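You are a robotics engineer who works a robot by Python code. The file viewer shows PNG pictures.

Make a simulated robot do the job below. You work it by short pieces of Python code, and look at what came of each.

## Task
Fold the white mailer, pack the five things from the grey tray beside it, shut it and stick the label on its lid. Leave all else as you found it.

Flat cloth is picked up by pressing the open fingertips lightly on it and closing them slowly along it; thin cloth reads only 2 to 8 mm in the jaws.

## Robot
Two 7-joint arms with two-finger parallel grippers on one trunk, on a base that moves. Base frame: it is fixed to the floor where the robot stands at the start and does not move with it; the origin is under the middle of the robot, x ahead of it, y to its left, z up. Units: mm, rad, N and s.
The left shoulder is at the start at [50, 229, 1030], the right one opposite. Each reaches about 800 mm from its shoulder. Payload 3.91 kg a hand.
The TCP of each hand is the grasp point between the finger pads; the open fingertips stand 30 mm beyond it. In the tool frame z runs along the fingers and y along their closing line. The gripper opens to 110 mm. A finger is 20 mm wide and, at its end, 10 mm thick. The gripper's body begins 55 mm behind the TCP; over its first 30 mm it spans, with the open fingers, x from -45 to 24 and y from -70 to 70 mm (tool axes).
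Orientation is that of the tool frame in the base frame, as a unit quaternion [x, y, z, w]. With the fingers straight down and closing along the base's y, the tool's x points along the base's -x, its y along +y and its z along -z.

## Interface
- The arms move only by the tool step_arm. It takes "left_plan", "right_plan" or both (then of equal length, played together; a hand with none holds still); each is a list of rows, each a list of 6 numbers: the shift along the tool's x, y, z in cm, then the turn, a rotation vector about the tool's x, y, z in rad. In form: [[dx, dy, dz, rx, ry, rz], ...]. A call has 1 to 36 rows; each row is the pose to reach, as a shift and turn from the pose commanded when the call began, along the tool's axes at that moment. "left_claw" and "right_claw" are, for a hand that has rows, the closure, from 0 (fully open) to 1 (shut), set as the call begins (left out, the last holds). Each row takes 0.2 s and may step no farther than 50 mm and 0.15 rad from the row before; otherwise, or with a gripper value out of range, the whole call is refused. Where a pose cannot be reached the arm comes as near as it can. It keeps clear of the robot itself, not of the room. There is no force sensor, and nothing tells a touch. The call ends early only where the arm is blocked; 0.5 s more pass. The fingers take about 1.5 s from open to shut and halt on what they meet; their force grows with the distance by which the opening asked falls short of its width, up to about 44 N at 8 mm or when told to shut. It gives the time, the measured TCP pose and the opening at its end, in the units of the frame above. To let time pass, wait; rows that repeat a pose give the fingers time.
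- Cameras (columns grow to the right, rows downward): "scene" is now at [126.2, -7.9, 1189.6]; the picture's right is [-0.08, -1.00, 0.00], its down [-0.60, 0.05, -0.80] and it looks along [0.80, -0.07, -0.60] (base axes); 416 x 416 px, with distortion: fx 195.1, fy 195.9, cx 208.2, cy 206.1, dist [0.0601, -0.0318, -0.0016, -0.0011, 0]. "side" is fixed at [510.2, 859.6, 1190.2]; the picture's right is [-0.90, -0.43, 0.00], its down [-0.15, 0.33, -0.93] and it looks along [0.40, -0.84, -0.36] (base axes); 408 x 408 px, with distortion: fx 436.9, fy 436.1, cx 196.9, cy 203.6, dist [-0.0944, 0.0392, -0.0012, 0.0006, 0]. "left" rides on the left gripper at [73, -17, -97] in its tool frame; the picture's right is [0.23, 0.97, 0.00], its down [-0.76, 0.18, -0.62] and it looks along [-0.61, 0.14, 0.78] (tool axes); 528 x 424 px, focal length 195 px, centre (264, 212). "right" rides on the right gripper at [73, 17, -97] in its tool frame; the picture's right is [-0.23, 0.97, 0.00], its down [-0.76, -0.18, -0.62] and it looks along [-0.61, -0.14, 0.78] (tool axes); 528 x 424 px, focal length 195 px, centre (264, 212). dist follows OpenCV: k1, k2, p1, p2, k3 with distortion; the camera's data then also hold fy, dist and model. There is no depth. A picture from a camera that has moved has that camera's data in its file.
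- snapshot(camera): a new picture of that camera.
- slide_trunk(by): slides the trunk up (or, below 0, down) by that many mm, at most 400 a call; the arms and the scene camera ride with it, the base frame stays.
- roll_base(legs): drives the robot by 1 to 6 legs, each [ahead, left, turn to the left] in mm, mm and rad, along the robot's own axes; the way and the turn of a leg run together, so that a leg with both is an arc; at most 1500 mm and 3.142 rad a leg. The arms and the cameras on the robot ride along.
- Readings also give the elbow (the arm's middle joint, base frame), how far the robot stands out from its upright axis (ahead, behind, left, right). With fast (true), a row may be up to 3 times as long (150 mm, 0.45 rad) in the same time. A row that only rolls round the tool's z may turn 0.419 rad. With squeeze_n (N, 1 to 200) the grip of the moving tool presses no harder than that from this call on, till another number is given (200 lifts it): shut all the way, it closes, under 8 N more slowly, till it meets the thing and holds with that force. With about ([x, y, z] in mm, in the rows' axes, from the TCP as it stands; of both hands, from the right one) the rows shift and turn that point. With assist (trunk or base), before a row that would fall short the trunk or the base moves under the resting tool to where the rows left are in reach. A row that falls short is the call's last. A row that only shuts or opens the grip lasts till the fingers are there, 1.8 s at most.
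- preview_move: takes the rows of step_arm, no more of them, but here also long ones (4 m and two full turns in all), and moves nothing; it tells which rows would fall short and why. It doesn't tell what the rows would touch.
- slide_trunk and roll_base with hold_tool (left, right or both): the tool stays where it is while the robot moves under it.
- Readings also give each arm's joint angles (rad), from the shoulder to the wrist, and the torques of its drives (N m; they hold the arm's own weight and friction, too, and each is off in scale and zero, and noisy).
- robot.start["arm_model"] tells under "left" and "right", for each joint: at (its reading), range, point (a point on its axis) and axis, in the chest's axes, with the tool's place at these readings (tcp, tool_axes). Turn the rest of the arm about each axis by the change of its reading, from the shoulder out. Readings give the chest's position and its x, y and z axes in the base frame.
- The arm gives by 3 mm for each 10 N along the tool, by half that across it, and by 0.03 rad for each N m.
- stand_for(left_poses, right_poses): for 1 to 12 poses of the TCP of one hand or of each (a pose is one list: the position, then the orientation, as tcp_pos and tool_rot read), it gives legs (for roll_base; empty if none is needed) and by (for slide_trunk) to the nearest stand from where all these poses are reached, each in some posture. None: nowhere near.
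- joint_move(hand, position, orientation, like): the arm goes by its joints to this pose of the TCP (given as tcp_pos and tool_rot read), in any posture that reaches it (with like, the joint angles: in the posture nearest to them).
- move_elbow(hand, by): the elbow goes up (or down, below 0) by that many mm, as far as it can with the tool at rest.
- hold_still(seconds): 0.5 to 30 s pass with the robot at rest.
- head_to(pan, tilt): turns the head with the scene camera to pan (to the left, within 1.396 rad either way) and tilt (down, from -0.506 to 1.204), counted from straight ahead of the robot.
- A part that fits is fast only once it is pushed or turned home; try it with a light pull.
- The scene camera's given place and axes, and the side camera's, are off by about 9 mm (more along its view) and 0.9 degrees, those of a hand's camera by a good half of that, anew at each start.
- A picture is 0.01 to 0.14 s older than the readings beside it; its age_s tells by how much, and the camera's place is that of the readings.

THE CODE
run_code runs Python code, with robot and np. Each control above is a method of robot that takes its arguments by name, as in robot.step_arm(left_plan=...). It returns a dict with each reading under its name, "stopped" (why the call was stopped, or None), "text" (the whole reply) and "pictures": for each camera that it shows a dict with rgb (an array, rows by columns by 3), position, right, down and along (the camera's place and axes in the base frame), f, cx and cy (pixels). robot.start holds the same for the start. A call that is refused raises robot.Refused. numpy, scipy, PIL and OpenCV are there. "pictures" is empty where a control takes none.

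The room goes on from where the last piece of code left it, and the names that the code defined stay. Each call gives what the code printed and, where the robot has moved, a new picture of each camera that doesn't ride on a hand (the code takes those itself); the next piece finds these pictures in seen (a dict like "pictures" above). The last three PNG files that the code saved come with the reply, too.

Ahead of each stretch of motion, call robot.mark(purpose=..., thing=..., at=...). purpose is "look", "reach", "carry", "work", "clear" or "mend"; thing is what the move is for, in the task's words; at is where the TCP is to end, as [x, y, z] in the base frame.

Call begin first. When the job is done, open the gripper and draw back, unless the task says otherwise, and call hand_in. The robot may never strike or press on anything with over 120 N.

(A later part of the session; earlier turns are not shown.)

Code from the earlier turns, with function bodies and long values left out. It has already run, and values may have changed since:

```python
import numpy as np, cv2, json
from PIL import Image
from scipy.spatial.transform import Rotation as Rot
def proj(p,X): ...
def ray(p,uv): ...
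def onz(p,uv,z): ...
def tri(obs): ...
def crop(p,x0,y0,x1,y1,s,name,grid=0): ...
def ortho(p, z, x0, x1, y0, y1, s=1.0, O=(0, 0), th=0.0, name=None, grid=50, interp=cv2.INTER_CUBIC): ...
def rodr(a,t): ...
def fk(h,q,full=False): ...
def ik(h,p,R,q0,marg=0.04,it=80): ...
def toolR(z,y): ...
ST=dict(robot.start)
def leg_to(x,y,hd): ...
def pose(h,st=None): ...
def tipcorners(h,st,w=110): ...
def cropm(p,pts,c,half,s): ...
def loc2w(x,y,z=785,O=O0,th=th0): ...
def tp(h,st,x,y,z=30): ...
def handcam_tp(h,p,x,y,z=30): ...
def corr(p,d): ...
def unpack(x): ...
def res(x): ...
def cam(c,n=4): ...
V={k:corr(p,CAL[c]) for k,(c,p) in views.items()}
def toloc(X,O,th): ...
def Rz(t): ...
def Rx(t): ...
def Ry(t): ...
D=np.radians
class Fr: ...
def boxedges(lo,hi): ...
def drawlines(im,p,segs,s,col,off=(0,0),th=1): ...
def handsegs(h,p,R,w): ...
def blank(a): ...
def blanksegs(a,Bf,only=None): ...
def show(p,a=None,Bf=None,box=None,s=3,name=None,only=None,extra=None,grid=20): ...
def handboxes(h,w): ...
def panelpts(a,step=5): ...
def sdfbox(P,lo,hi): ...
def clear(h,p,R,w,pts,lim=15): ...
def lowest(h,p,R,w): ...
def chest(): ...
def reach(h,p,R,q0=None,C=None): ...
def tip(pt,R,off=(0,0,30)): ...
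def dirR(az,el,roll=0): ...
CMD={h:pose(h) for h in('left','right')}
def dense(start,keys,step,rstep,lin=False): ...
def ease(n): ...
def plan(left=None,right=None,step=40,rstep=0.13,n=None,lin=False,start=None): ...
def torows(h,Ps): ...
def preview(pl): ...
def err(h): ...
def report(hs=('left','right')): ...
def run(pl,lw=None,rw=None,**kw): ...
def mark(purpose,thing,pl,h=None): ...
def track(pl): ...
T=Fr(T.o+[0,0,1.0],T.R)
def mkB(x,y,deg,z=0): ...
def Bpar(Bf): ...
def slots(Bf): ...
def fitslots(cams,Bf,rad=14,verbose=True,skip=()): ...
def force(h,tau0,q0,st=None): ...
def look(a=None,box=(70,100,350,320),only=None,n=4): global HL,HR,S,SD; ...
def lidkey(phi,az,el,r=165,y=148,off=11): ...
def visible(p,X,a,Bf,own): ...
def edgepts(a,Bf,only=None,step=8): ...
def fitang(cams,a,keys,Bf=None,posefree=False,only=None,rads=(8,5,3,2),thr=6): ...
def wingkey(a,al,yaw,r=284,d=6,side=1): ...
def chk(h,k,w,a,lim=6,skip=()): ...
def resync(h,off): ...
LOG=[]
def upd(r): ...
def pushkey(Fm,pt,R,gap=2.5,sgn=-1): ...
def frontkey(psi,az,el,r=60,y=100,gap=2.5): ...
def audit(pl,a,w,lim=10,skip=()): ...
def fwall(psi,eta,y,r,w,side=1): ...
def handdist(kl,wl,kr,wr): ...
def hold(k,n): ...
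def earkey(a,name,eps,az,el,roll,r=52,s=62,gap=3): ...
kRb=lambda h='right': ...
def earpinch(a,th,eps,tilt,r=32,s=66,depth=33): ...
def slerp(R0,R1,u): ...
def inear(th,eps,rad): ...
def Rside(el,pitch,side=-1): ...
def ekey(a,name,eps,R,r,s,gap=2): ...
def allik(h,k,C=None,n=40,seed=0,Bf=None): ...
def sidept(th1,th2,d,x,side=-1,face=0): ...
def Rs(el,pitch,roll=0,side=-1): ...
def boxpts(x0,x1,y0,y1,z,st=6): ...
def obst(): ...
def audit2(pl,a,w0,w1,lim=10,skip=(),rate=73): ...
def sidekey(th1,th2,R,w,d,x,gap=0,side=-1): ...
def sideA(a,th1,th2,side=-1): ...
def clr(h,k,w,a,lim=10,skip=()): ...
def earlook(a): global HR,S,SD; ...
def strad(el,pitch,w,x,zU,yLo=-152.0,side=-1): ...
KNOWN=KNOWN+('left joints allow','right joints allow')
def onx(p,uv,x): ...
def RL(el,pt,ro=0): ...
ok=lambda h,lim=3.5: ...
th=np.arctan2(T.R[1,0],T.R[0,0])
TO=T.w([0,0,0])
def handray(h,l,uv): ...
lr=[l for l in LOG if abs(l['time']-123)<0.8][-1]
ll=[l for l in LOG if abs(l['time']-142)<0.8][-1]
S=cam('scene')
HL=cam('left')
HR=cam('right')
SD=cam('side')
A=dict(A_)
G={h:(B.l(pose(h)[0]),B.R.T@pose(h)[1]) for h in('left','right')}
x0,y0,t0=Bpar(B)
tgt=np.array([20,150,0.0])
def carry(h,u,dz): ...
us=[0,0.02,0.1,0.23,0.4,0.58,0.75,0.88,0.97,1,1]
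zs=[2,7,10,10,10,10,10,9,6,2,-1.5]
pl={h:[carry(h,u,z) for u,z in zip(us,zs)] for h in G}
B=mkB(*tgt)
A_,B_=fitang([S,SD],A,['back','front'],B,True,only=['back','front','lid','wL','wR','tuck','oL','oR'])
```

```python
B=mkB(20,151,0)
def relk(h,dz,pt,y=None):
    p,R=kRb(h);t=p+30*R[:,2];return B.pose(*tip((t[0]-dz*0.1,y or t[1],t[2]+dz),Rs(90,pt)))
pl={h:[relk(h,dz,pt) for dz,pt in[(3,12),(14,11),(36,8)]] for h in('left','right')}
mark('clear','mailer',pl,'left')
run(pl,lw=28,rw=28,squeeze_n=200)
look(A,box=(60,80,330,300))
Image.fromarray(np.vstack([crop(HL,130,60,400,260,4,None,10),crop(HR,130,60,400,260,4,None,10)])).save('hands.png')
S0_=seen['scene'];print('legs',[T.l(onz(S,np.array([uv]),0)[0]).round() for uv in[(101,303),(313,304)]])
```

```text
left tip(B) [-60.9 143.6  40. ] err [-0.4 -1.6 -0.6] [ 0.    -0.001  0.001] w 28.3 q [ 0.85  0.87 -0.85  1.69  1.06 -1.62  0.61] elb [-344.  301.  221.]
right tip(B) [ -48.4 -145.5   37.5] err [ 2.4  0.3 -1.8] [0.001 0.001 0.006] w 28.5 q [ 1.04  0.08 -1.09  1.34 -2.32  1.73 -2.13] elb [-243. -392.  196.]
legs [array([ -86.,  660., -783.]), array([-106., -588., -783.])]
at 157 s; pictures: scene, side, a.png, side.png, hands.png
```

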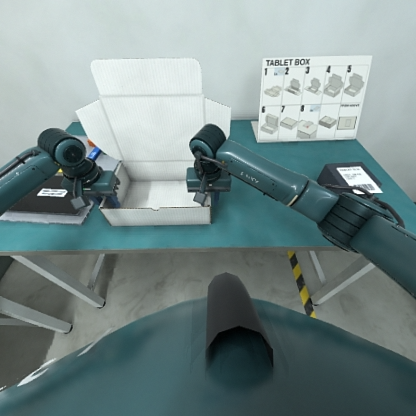

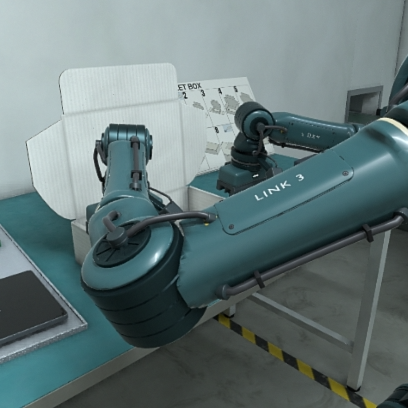

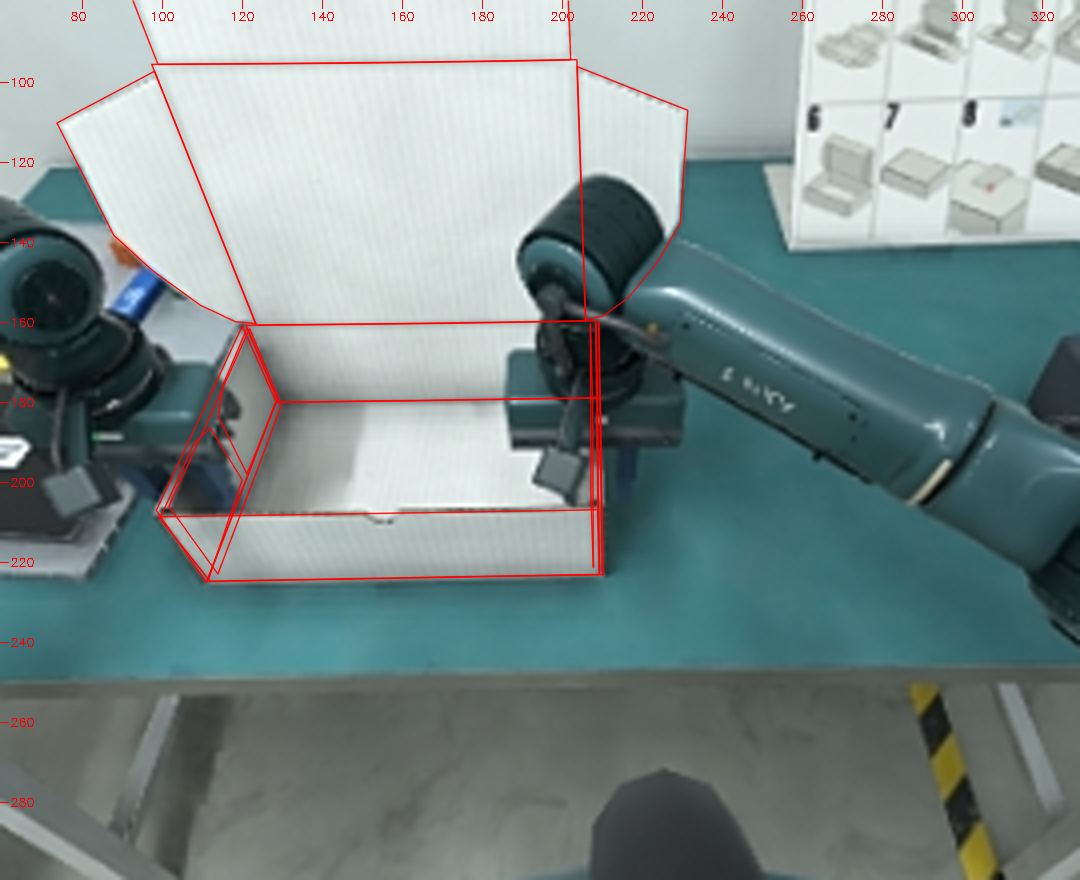

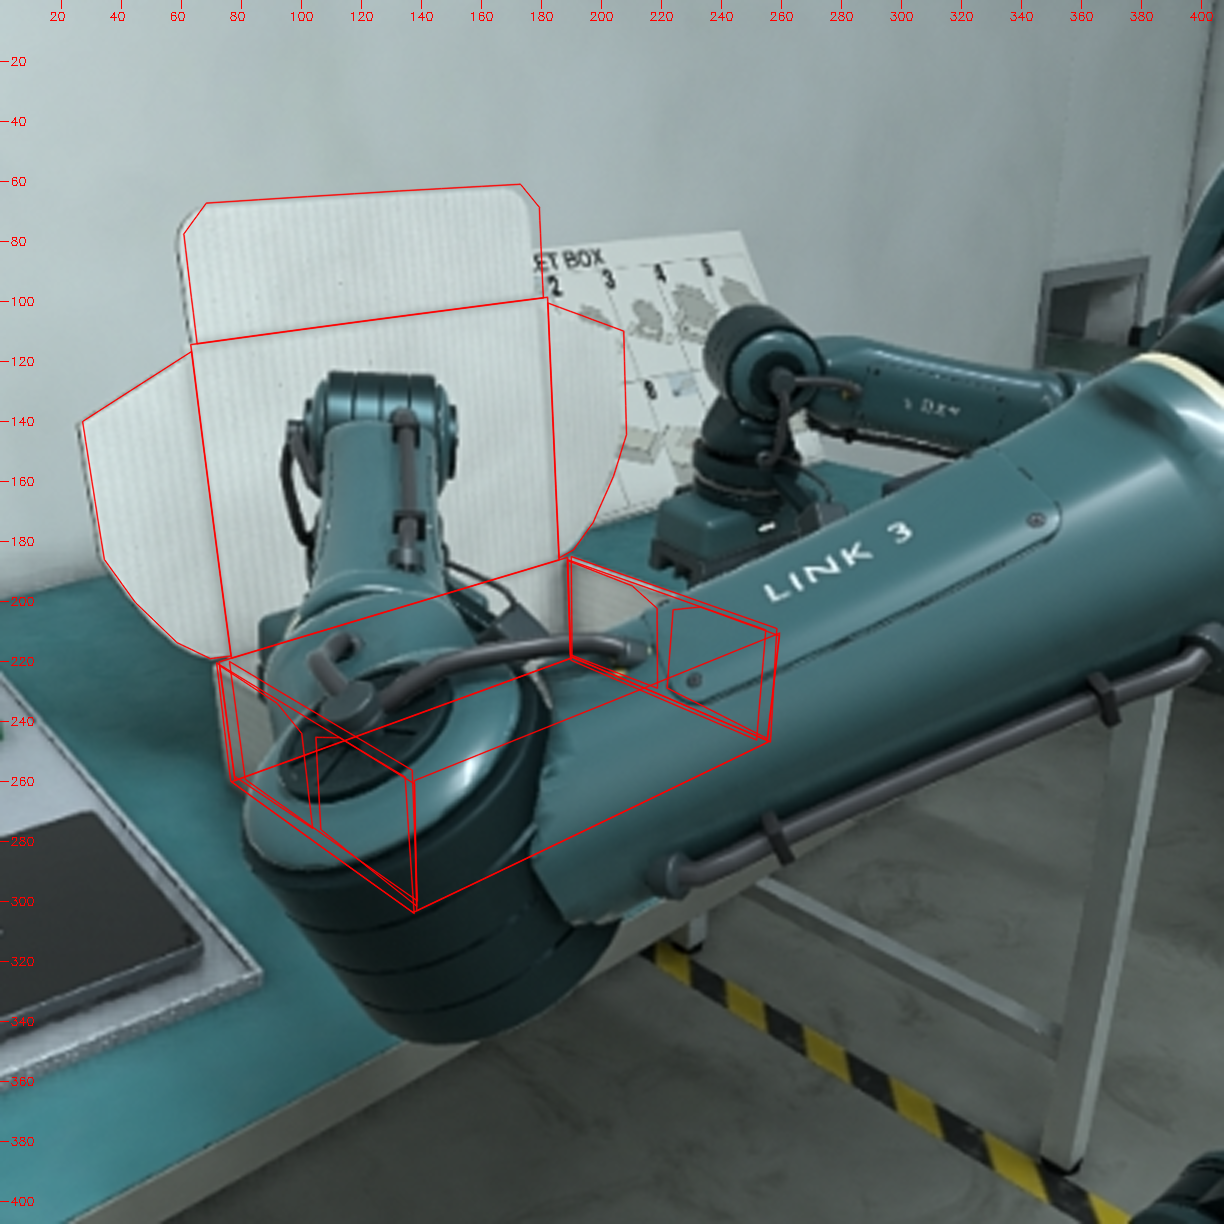

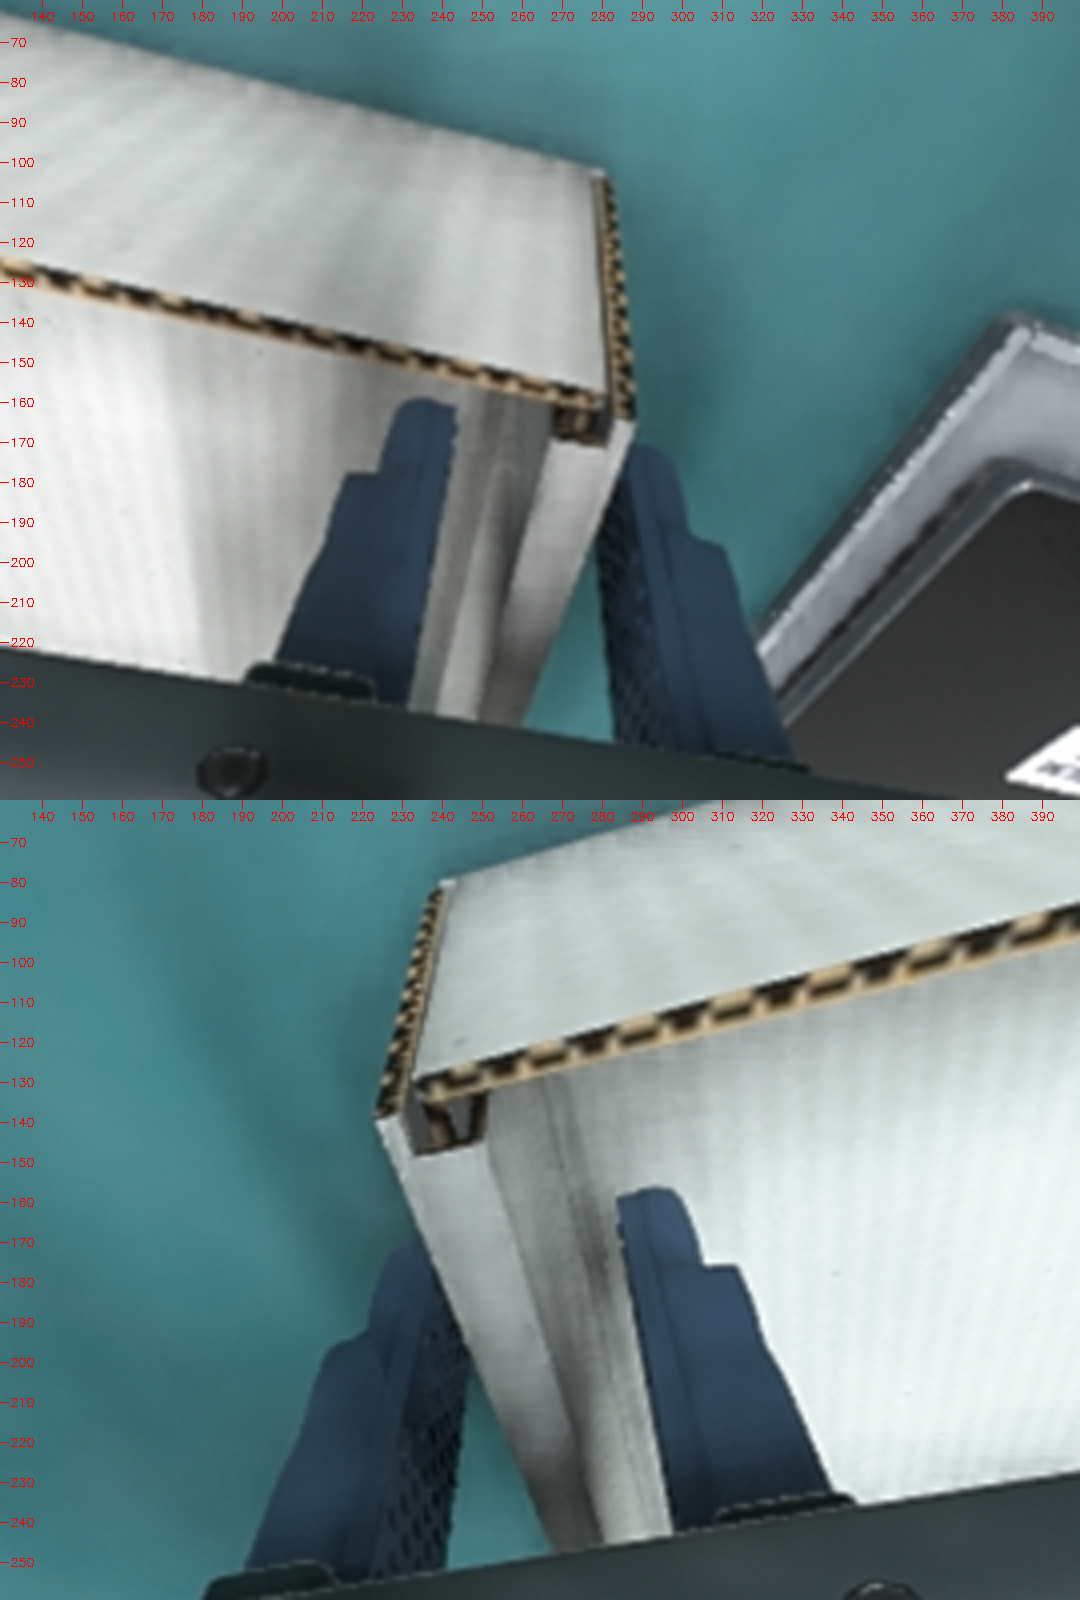

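```python
V['BL']=HL;V['BR']=HR
def RV(yaw=0,pitch=0,lean=0): return Rz(D(yaw))@Rs(90+lean,pitch)
def curT(h): p,R=CMD[h];return T.l(p+30*R[:,2])
kk={}
for h,(x,y) in{'left':(-52,336),'right':(-74,44)}.items():
    t=curT(h);kk[h]=[T.pose(*tip((t[0]-4,t[1],90),RV(-1,4))),T.pose(*tip((x,y,122),RV(-4.3,0)))]
pl=plan(kk['left'],kk['right']);audit2(pl,A,28,28,6);preview(pl)
mark('clear','mailer',pl,'left')
run(pl)
goal=T.w([-436,330,0]);hd=np.arctan2(T.R[1,0],T.R[0,0])
leg=leg_to(goal[0],goal[1],hd);print(leg)
```

```text
preview 3 rows: every row is in reach
left tip(B) [-69.6 183.2 123.3] err [ 2.6 -1.9  1.3] [ 0.001  0.008 -0.   ] w 28.3 q [ 1.09  0.92 -0.9   1.58  1.29 -1.85  0.45] elb [-327.  307.  269.]
right tip(B) [ -91.7 -107.1  119.3] err [ 2.3 -0.1 -2.7] [-0.    -0.     0.005] w 28.5 q [ 1.31  0.03 -1.23  1.34 -1.91  1.82 -1.86] elb [-212. -376.  273.]
[106.36574897259496, 332.56226819641864, 0.0027713198324297306]
at 158 s; pictures: scene, side
```

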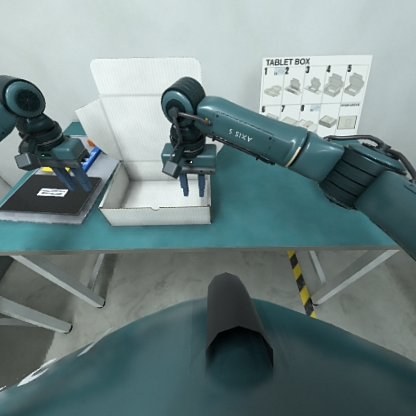

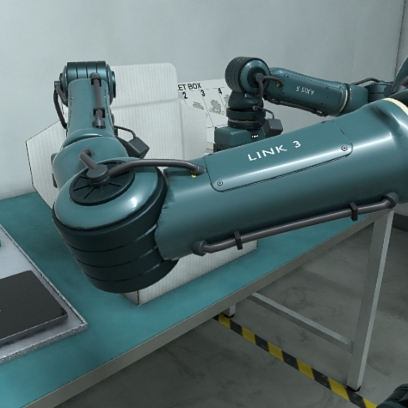

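```python
S=cam('scene');HL=cam('left');HR=cam('right')
print(T.l(SD['position']).round(),list(V))
print('leg2',[T.l(onz(S,np.array([uv]),0)[0]).round() for uv in[(68,330),(101,303)]])
Image.fromarray(np.hstack([crop(V['S0'],0,0,416,416,2,None,20),crop(S,0,0,416,416,2,None,20)])).save('a.png')
Image.fromarray(np.vstack([crop(HL,0,0,528,300,2,None,20),crop(V['HL1'],0,0,528,300,2,None,20)])).save('hands.png')
for n in('S0','S1','HL1'):print(n,T.l(V[n]['position']).round(),(T.R.T@V[n]['along']).round(2))
```

```text
[-577.  632.  404.] ['S0', 'S1', 'D0', 'HL1', 'HR1', 'BL', 'BR']
leg2 [array([-219.,  792., -783.]), array([ -86.,  660., -783.])]
S0 [-618. -304.  400.] [ 0.75  0.24 -0.61]
S1 [-400.    2.  480.] [ 0.65  0.01 -0.76]
HL1 [-155.  230.  421.] [ 0.61  0.14 -0.78]
at 158 s; pictures: a.png, hands.png
```

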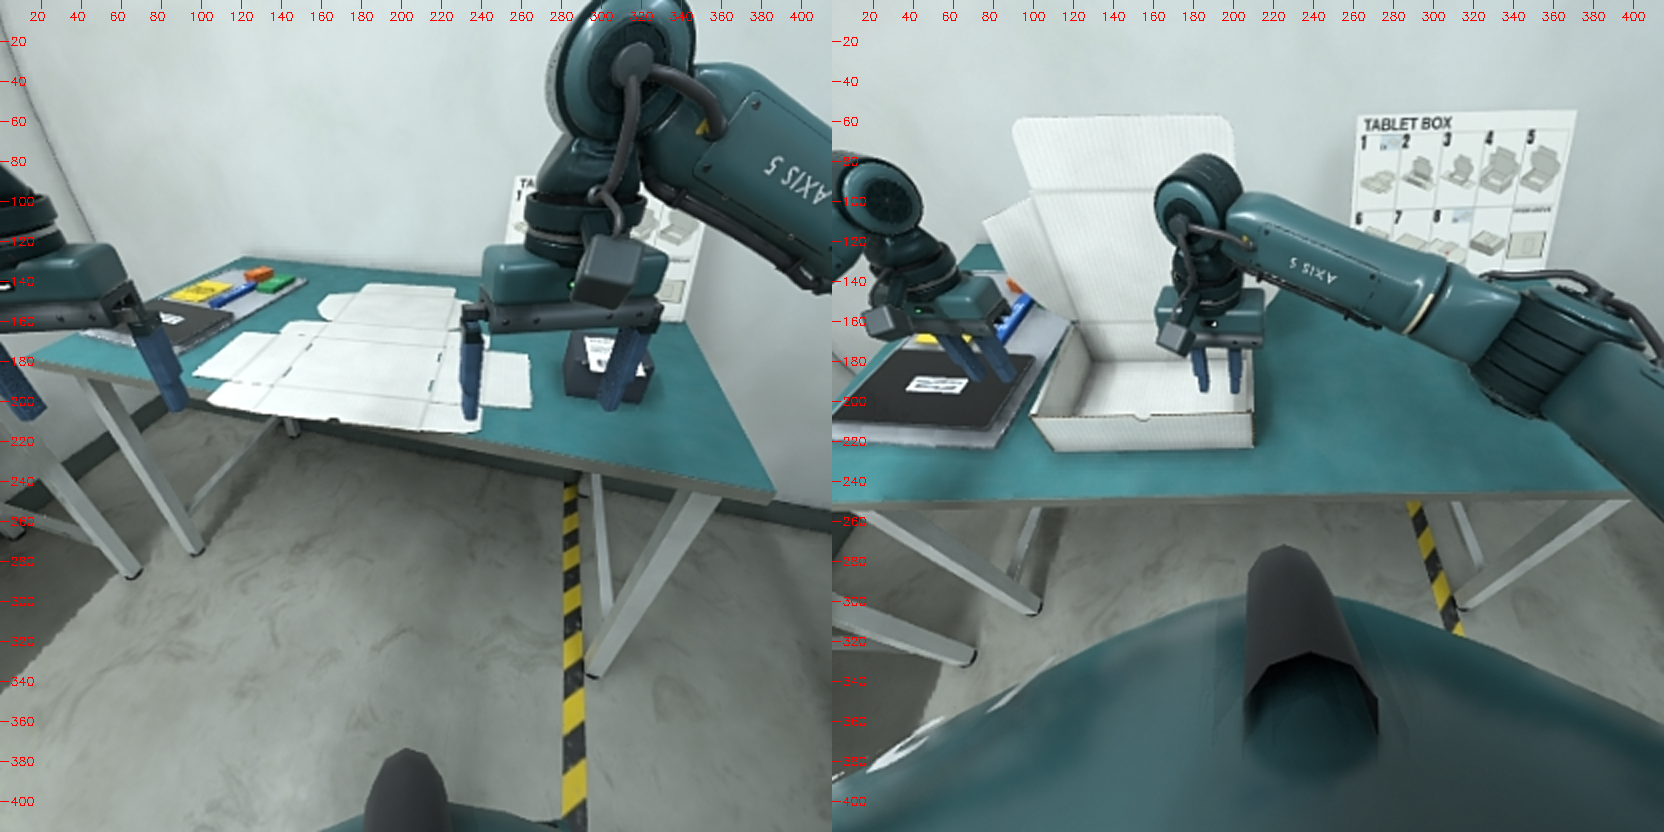

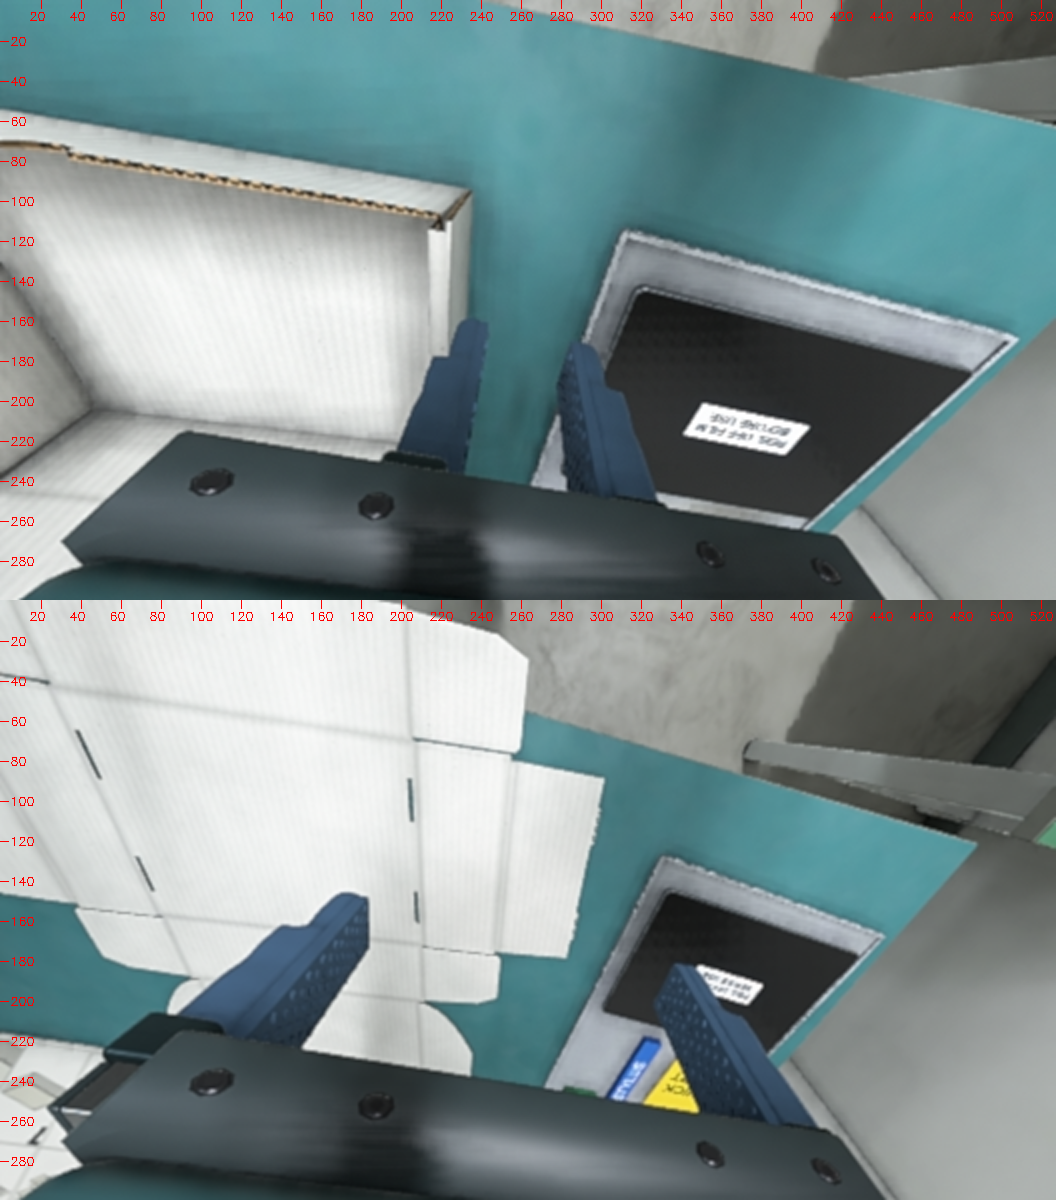

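```python
V['HL2']=HL;V['S2']=S
robot.mark(purpose='look',thing='room to the left of the robot',at=[round(float(v),1) for v in CMD['left'][0]])
r=upd(robot.head_to(pan=1.3,tilt=0.55))
S=cam('scene');V['Sleft']=S
im=crop(S,0,0,416,416,3,None,20)
for pt,c in[((-577,632,404),(255,0,0)),((-219,792,-783),(0,255,0)),((-200,790,200),(255,255,0)),((-436,625,-783),(0,0,255)),((-730,625,-783),(0,0,255))]:
    u=proj(S,T.w([pt]))[0];cv2.circle(im,(int(u[0]*3),int(u[1]*3)),6,c,2)
Image.fromarray(im).save('a.png')
print(err('left'),err('right'))
```

```text
(array([ 2.692, -1.74 ,  1.104]), array([0.003, 0.005, 0.002])) (array([ 2.449,  0.092, -2.996]), array([-0.   , -0.   ,  0.005]))
at 160 s; pictures: scene, side, a.png
```

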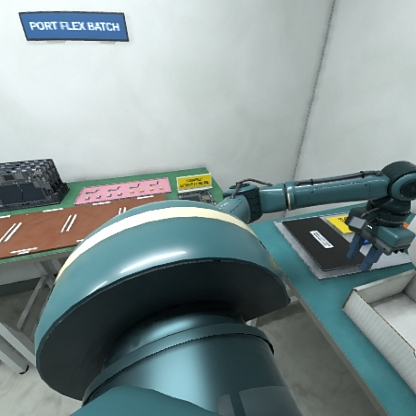

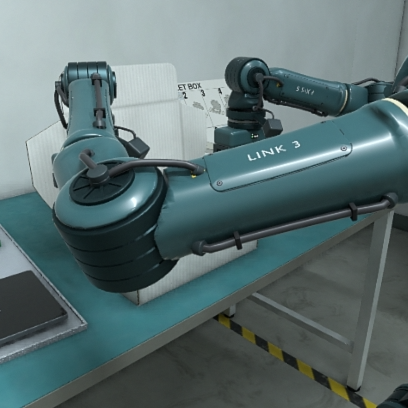

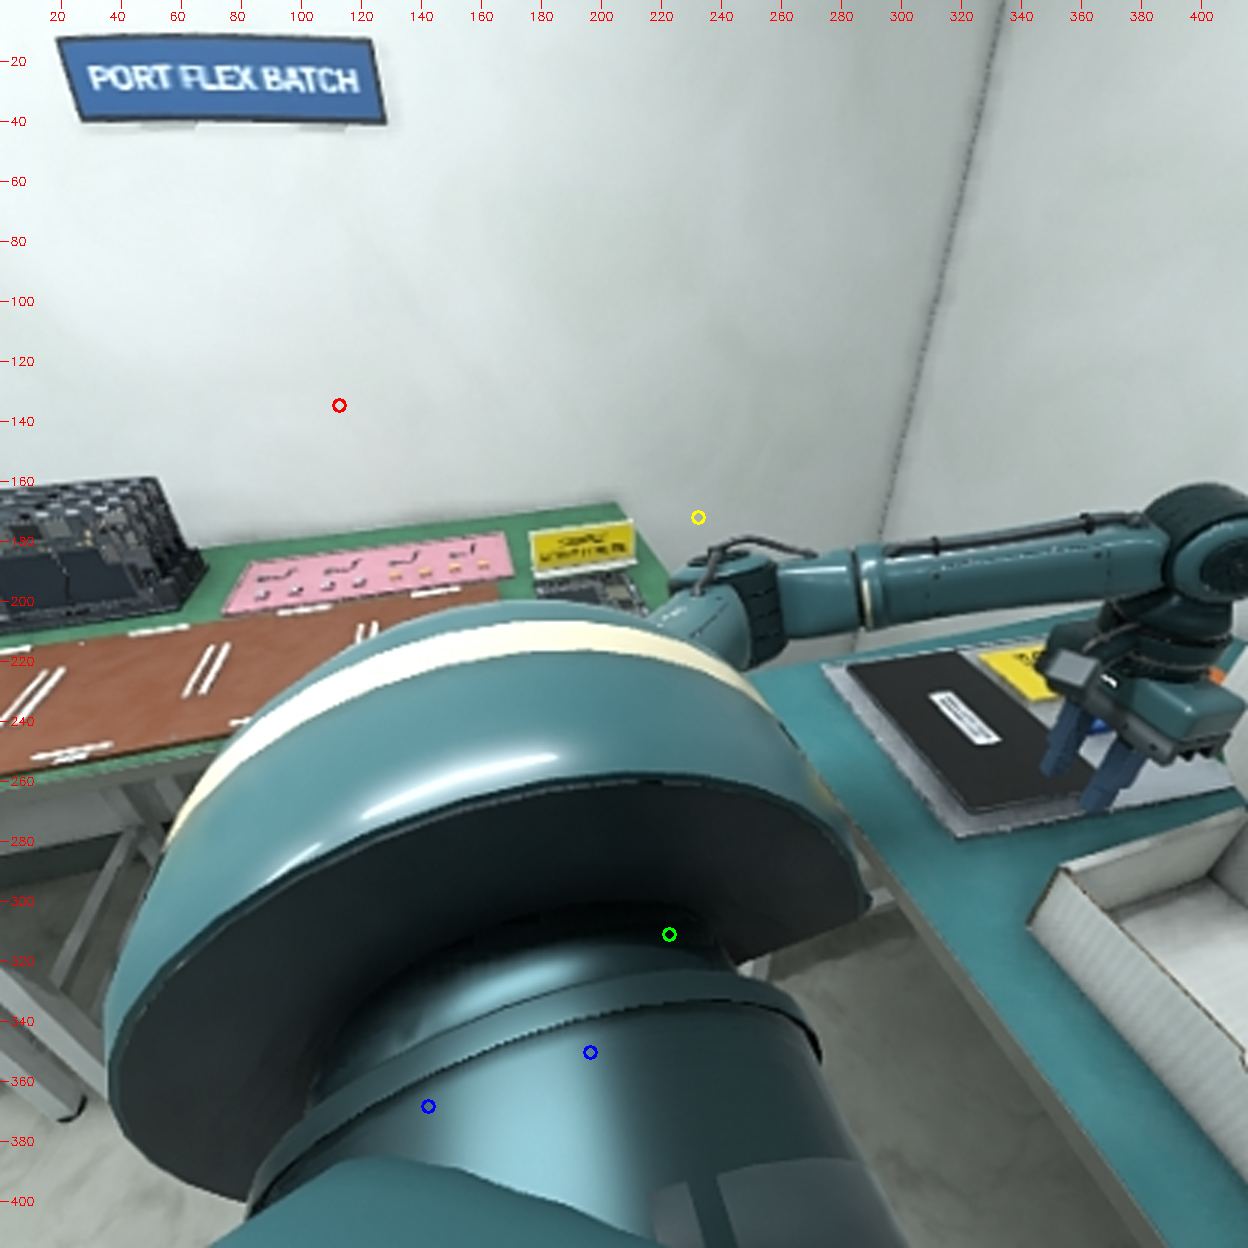

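```python
def ony(p,uv,y):
    o=T.l(p['position']);d=ray(p,uv)[0]@T.R;return o+d*(y-o[1])/d[1]
print('foot',T.l(onz(S,np.array([(24,372)]),0)[0]).round())
for uv in[(0,263),(75,248)]:print([ony(S,uv,y).round() for y in(740,770,800)])
for z in(0,40):print(z,[T.l(onz(S,np.array([uv]),TO[2]+z)[0]).round() for uv in[(205,167),(222,198),(178,193),(211,188),(60,203)]])
```

```text
foot [-1345.   778.  -783.]
[array([-1044.,   740.,     3.]), array([-1070.,   770.,   -20.]), array([-1097.,   800.,   -44.])]
[array([-819.,  740.,    8.]), array([-834.,  770.,  -15.]), array([-850.,  800.,  -39.])]
0 [array([-164., 1390.,    0.]), array([-192.,  937.,    0.]), array([-405., 1061.,   -0.]), array([-215., 1064.,    0.]), array([-986., 1131.,    0.])]
40 [array([-190., 1289.,   40.]), array([-215.,  871.,   40.]), array([-411.,  986.,   40.]), array([-236.,  988.,   40.]), array([-947., 1050.,   40.])]
at 160 s; pictures: none, as the robot has not moved
```

```python
robot.mark(purpose='reach',thing='tablet',at=[round(float(v),1) for v in CMD['left'][0]+T.R@[106,332,0]])
r=upd(robot.head_to(pan=0.0,tilt=0.85))
r=upd(robot.roll_base(legs=[leg]));print(r['stopped'],[l for l in r['text'].split('\n') if not l.startswith(KNOWN)])
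for h in('left','right'):CMD[h]=pose(h);print(h,curT(h).round(1),T.l(ST[h+'_elbow']).round())
print(T.l([*ST['robot x, y, heading'][:2],0]).round(),ST['robot x, y, heading'][2]-hd)
S=cam('scene',8);HL=cam('left',8);HR=cam('right',8);SD=cam('side',4)
V['S3']=S;V['HL3']=HL;V['HR3']=HR
show(S,A,B,(60,60,360,300),4,'a.png')
Image.fromarray(np.vstack([crop(HL,0,0,528,300,2.5,None,20),crop(HR,0,0,528,300,2.5,None,20)])).save('hands.png')
```

```text
None []
left [ 52.  667.8 123.2] [-206.  796.  265.]
right [ 32.  376.3 121.1] [-86. 109. 274.]
[-439.  325. -783.] 0.007228680167570278
at 165 s; pictures: scene, side, a.png, hands.png
```

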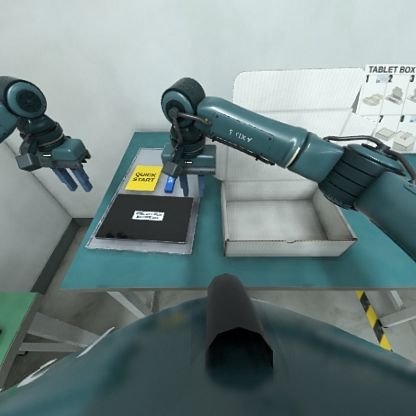

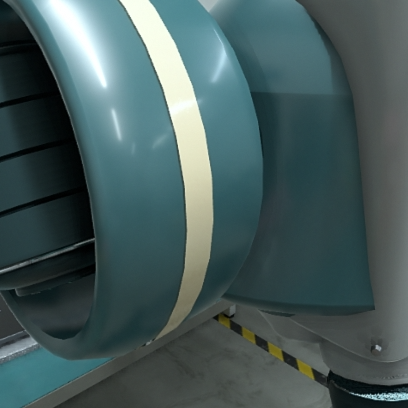

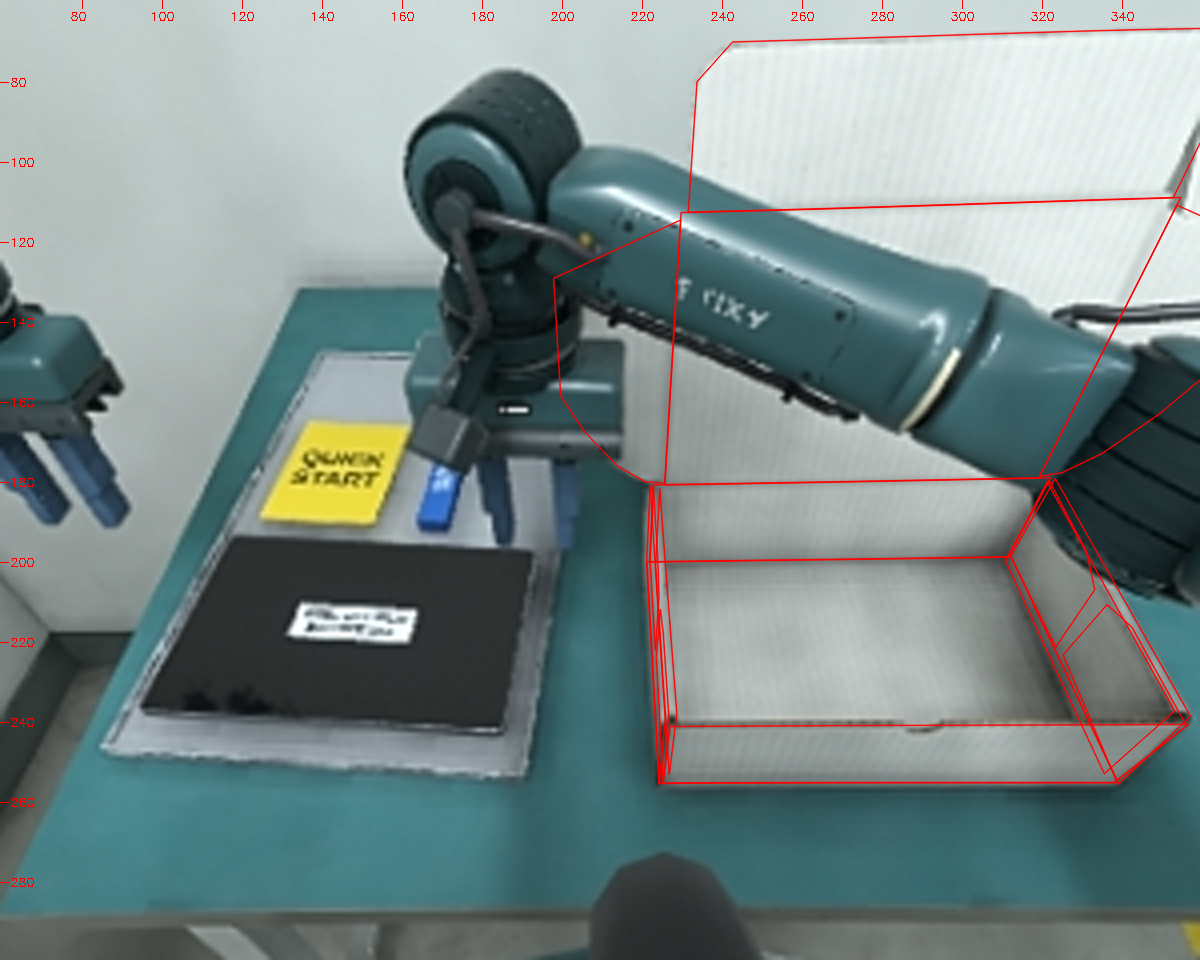

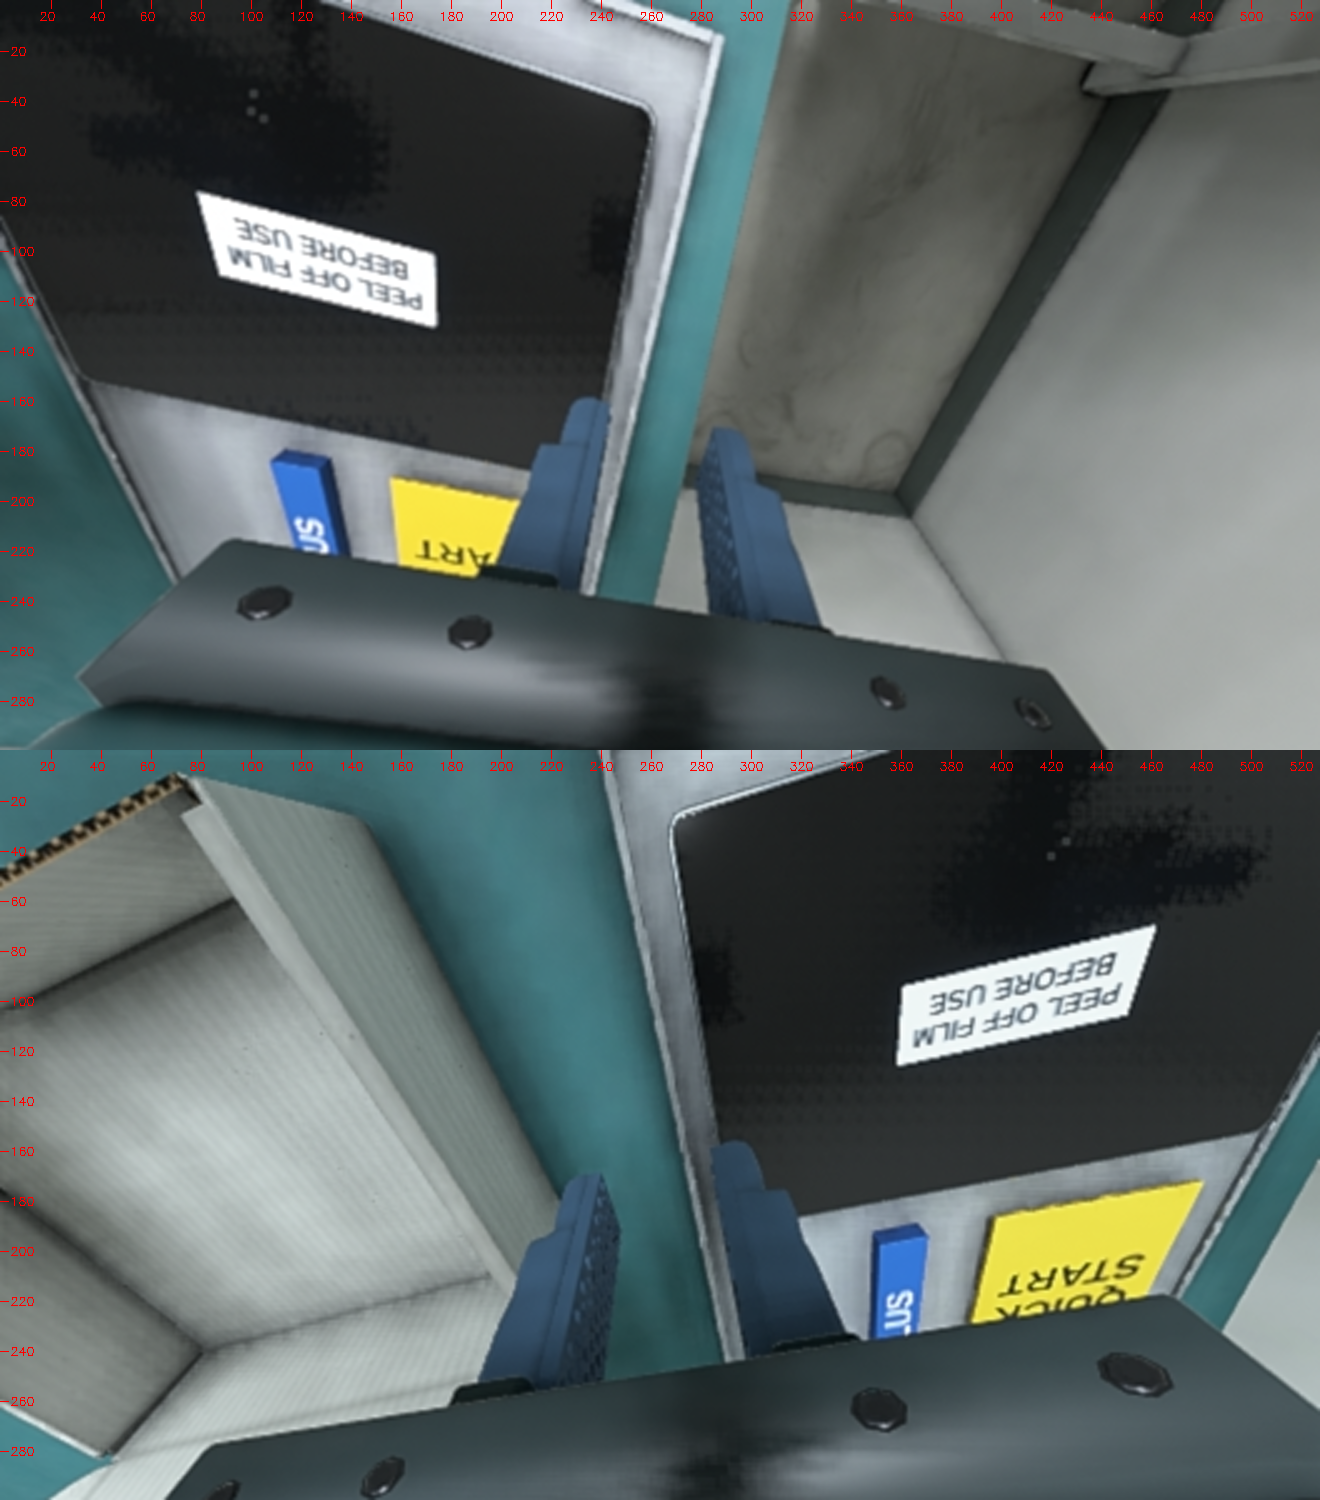

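```python
def refine(p,uv,win=3):
    g=p['rgb'].astype(np.float32).mean(2);c=np.array([uv],np.float32).reshape(-1,1,2)
    cv2.cornerSubPix(g,c,(win,win),(-1,-1),(3,40,0.01));return c.ravel()
prs=[((78,76),(360,94)),((173.5,101),(461.5,70)),((174.5,130),(450.5,105.5)),((87.5,109),(358,126))]
for a,b in prs:
    X,d=tri([(HL,refine(HL,a)),(HR,refine(HR,b))]);print(T.l(X).round(1),np.round(d,1))
for a,b in[((156,190),(396.5,186))]:
    X,d=tri([(HL,refine(HL,a)),(HR,refine(HR,b))]);print('leaflet',T.l(X).round(1),np.round(d,1))
for a,b in[((108,185),(349,194)),((129,190),(370,194))]:
    X,d=tri([(HL,np.array(a,float)),(HR,np.array(b,float))]);print('stylus',T.l(X).round(1),np.round(d,1))
crop(V['BL'],330,120,460,230,9,'side.png',10);
```

```text
[ 26.2 478.3  15.4] [0.7 0.7]
[ 33.8 568.9  14.8] [0.6 0.6]
[ 64.  566.2  15.6] [0.5 0.5]
[ 56.8 476.   15.6] [0.8 0.8]
leaflet [156.9 528.8   9.4] [0.8 0.8]
stylus [153.7 464.9  10.1] [4. 4.]
stylus [158.8 492.2  11.7] [2.1 2.1]
at 165 s; pictures: side.png
```

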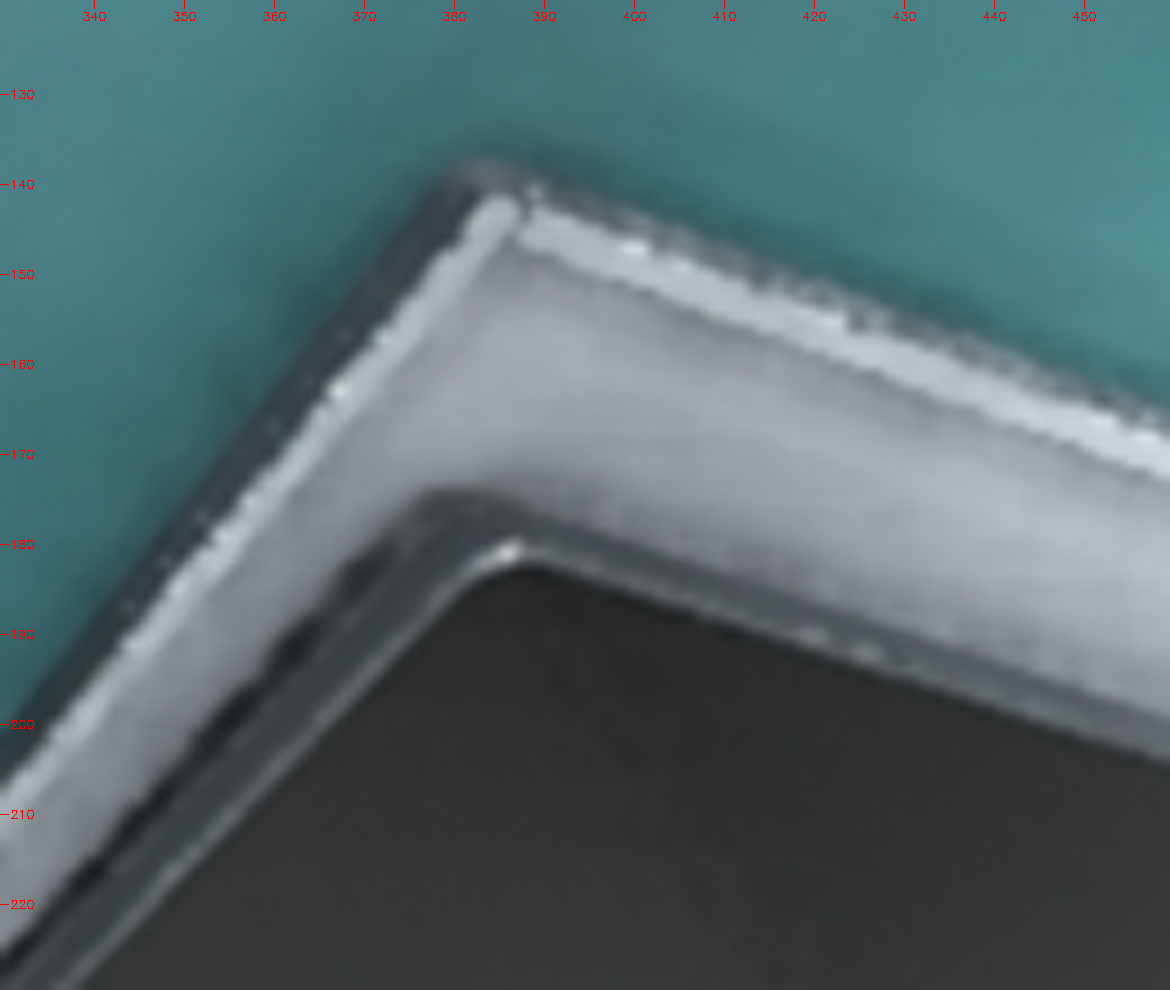

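```python
def oT(p,z,x0,x1,y0,y1,s,grid=10,gam=0.7):
    q=dict(p);q['rgb']=(255*(p['rgb']/255.)**gam).astype(np.uint8);return ortho(q,TO[2]+z,x0,x1,y0,y1,s,TO[:2],th,None,grid)
Image.fromarray(np.hstack([oT(HL,15.4,-70,150,610,700,5),oT(HR,15.4,-70,150,350,440,5)])).save('a.png')
BLp=V['BL'];print(T.l(BLp['position']).round())
# tablet side seen from the earlier low view: top edge / bottom edge on the right end
for uv in[(360,207),(360,199.5),(360,196)]:
    print(uv,[ony(BLp,uv,y).round(1) for y in(398,400,402)])
for uv in[(360,171),(360,165)]:print('rim',[T.l(onz(BLp,np.array([uv]),TO[2]+z)[0]).round(1) for z in(-2.5,4,6)])
```

```text
[-127.  282.  158.]
(360, 207) [array([-16.7, 398. ,  19.9]), array([-14.8, 400. ,  17.5]), array([-12.9, 402. ,  15.2])]
(360, 199.5) [array([-20.4, 398. ,  13. ]), array([-18.6, 400. ,  10.5]), array([-16.7, 402. ,   8. ])]
(360, 196) [array([-22.1, 398. ,   9.7]), array([-20.3, 400. ,   7.2]), array([-18.5, 402. ,   4.6])]
rim [array([-41.6, 389.7,  -2.5]), array([-45.1, 385.4,   4. ]), array([-46.1, 384. ,   6. ])]
rim [array([-47.5, 386. ,  -2.5]), array([-50.7, 381.8,   4. ]), array([-51.7, 380.5,   6. ])]
at 165 s; pictures: a.png
```

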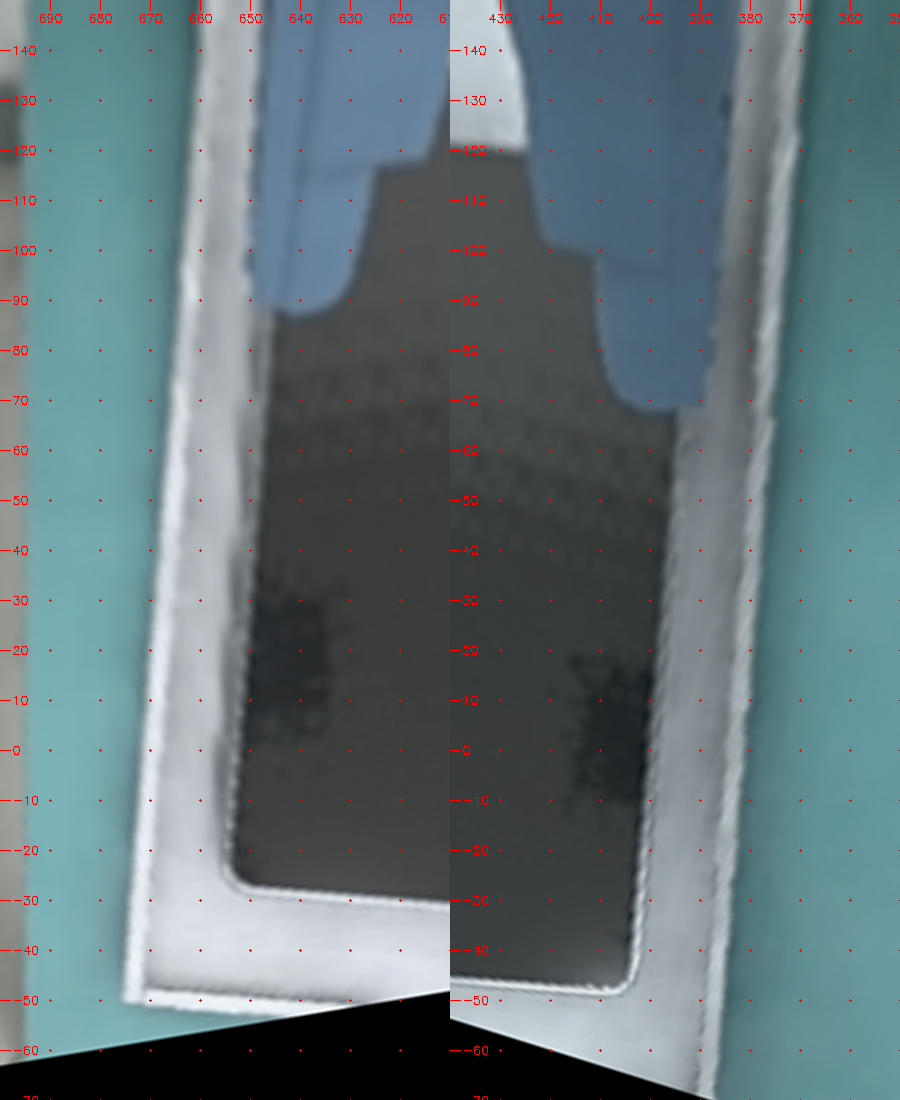

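```python
import inspect
report(['left','right'])
```

```text
left tip(B) [ 32.  516.8 123.2] err [0. 0. 0.] [0. 0. 0.] w 28.3 q [ 1.09  0.92 -0.9   1.58  1.28 -1.85  0.45] elb [-226.  645.  265.]
right tip(B) [ 12.  225.3 121.1] err [0. 0. 0.] [0. 0. 0.] w 28.5 q [ 1.31  0.03 -1.23  1.33 -1.92  1.82 -1.85] elb [-106.  -42.  274.]
at 165 s; pictures: none, as the robot has not moved
```

```python
S=cam('scene');HL=cam('left');HR=cam('right');SD=cam('side')
crop(S,0,0,416,416,2.5,'a.png',20) if False else Image.fromarray(cv2.resize(S['rgb'],None,fx=2.5,fy=2.5,interpolation=cv2.INTER_CUBIC)).save('a.png')
Image.fromarray(np.vstack([cv2.resize(HL['rgb'],None,fx=2,fy=2,interpolation=cv2.INTER_CUBIC),cv2.resize(HR['rgb'],None,fx=2,fy=2,interpolation=cv2.INTER_CUBIC)])).save('hands.png')
Image.fromarray(cv2.resize(SD['rgb'],None,fx=2,fy=2,interpolation=cv2.INTER_CUBIC)).save('side.png')
print(A, Bpar if 'Bpar' in globals() else None)
```

```text
{'back': np.float64(88.2466622300343), 'lid': -1.0, 'wL': np.float64(6.6028162559287304), 'front': np.float64(86.1488446424583), 'efL': 90, 'efR': 90, 'ebL': 90, 'tuck': 0, 'ebR': 90, 'oR': 90, 'iR': 180, 'oL': 90, 'iL': 180} <function Bpar at 0x7f34e38b1e40>
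at 165 s; pictures: a.png, hands.png, side.png
```

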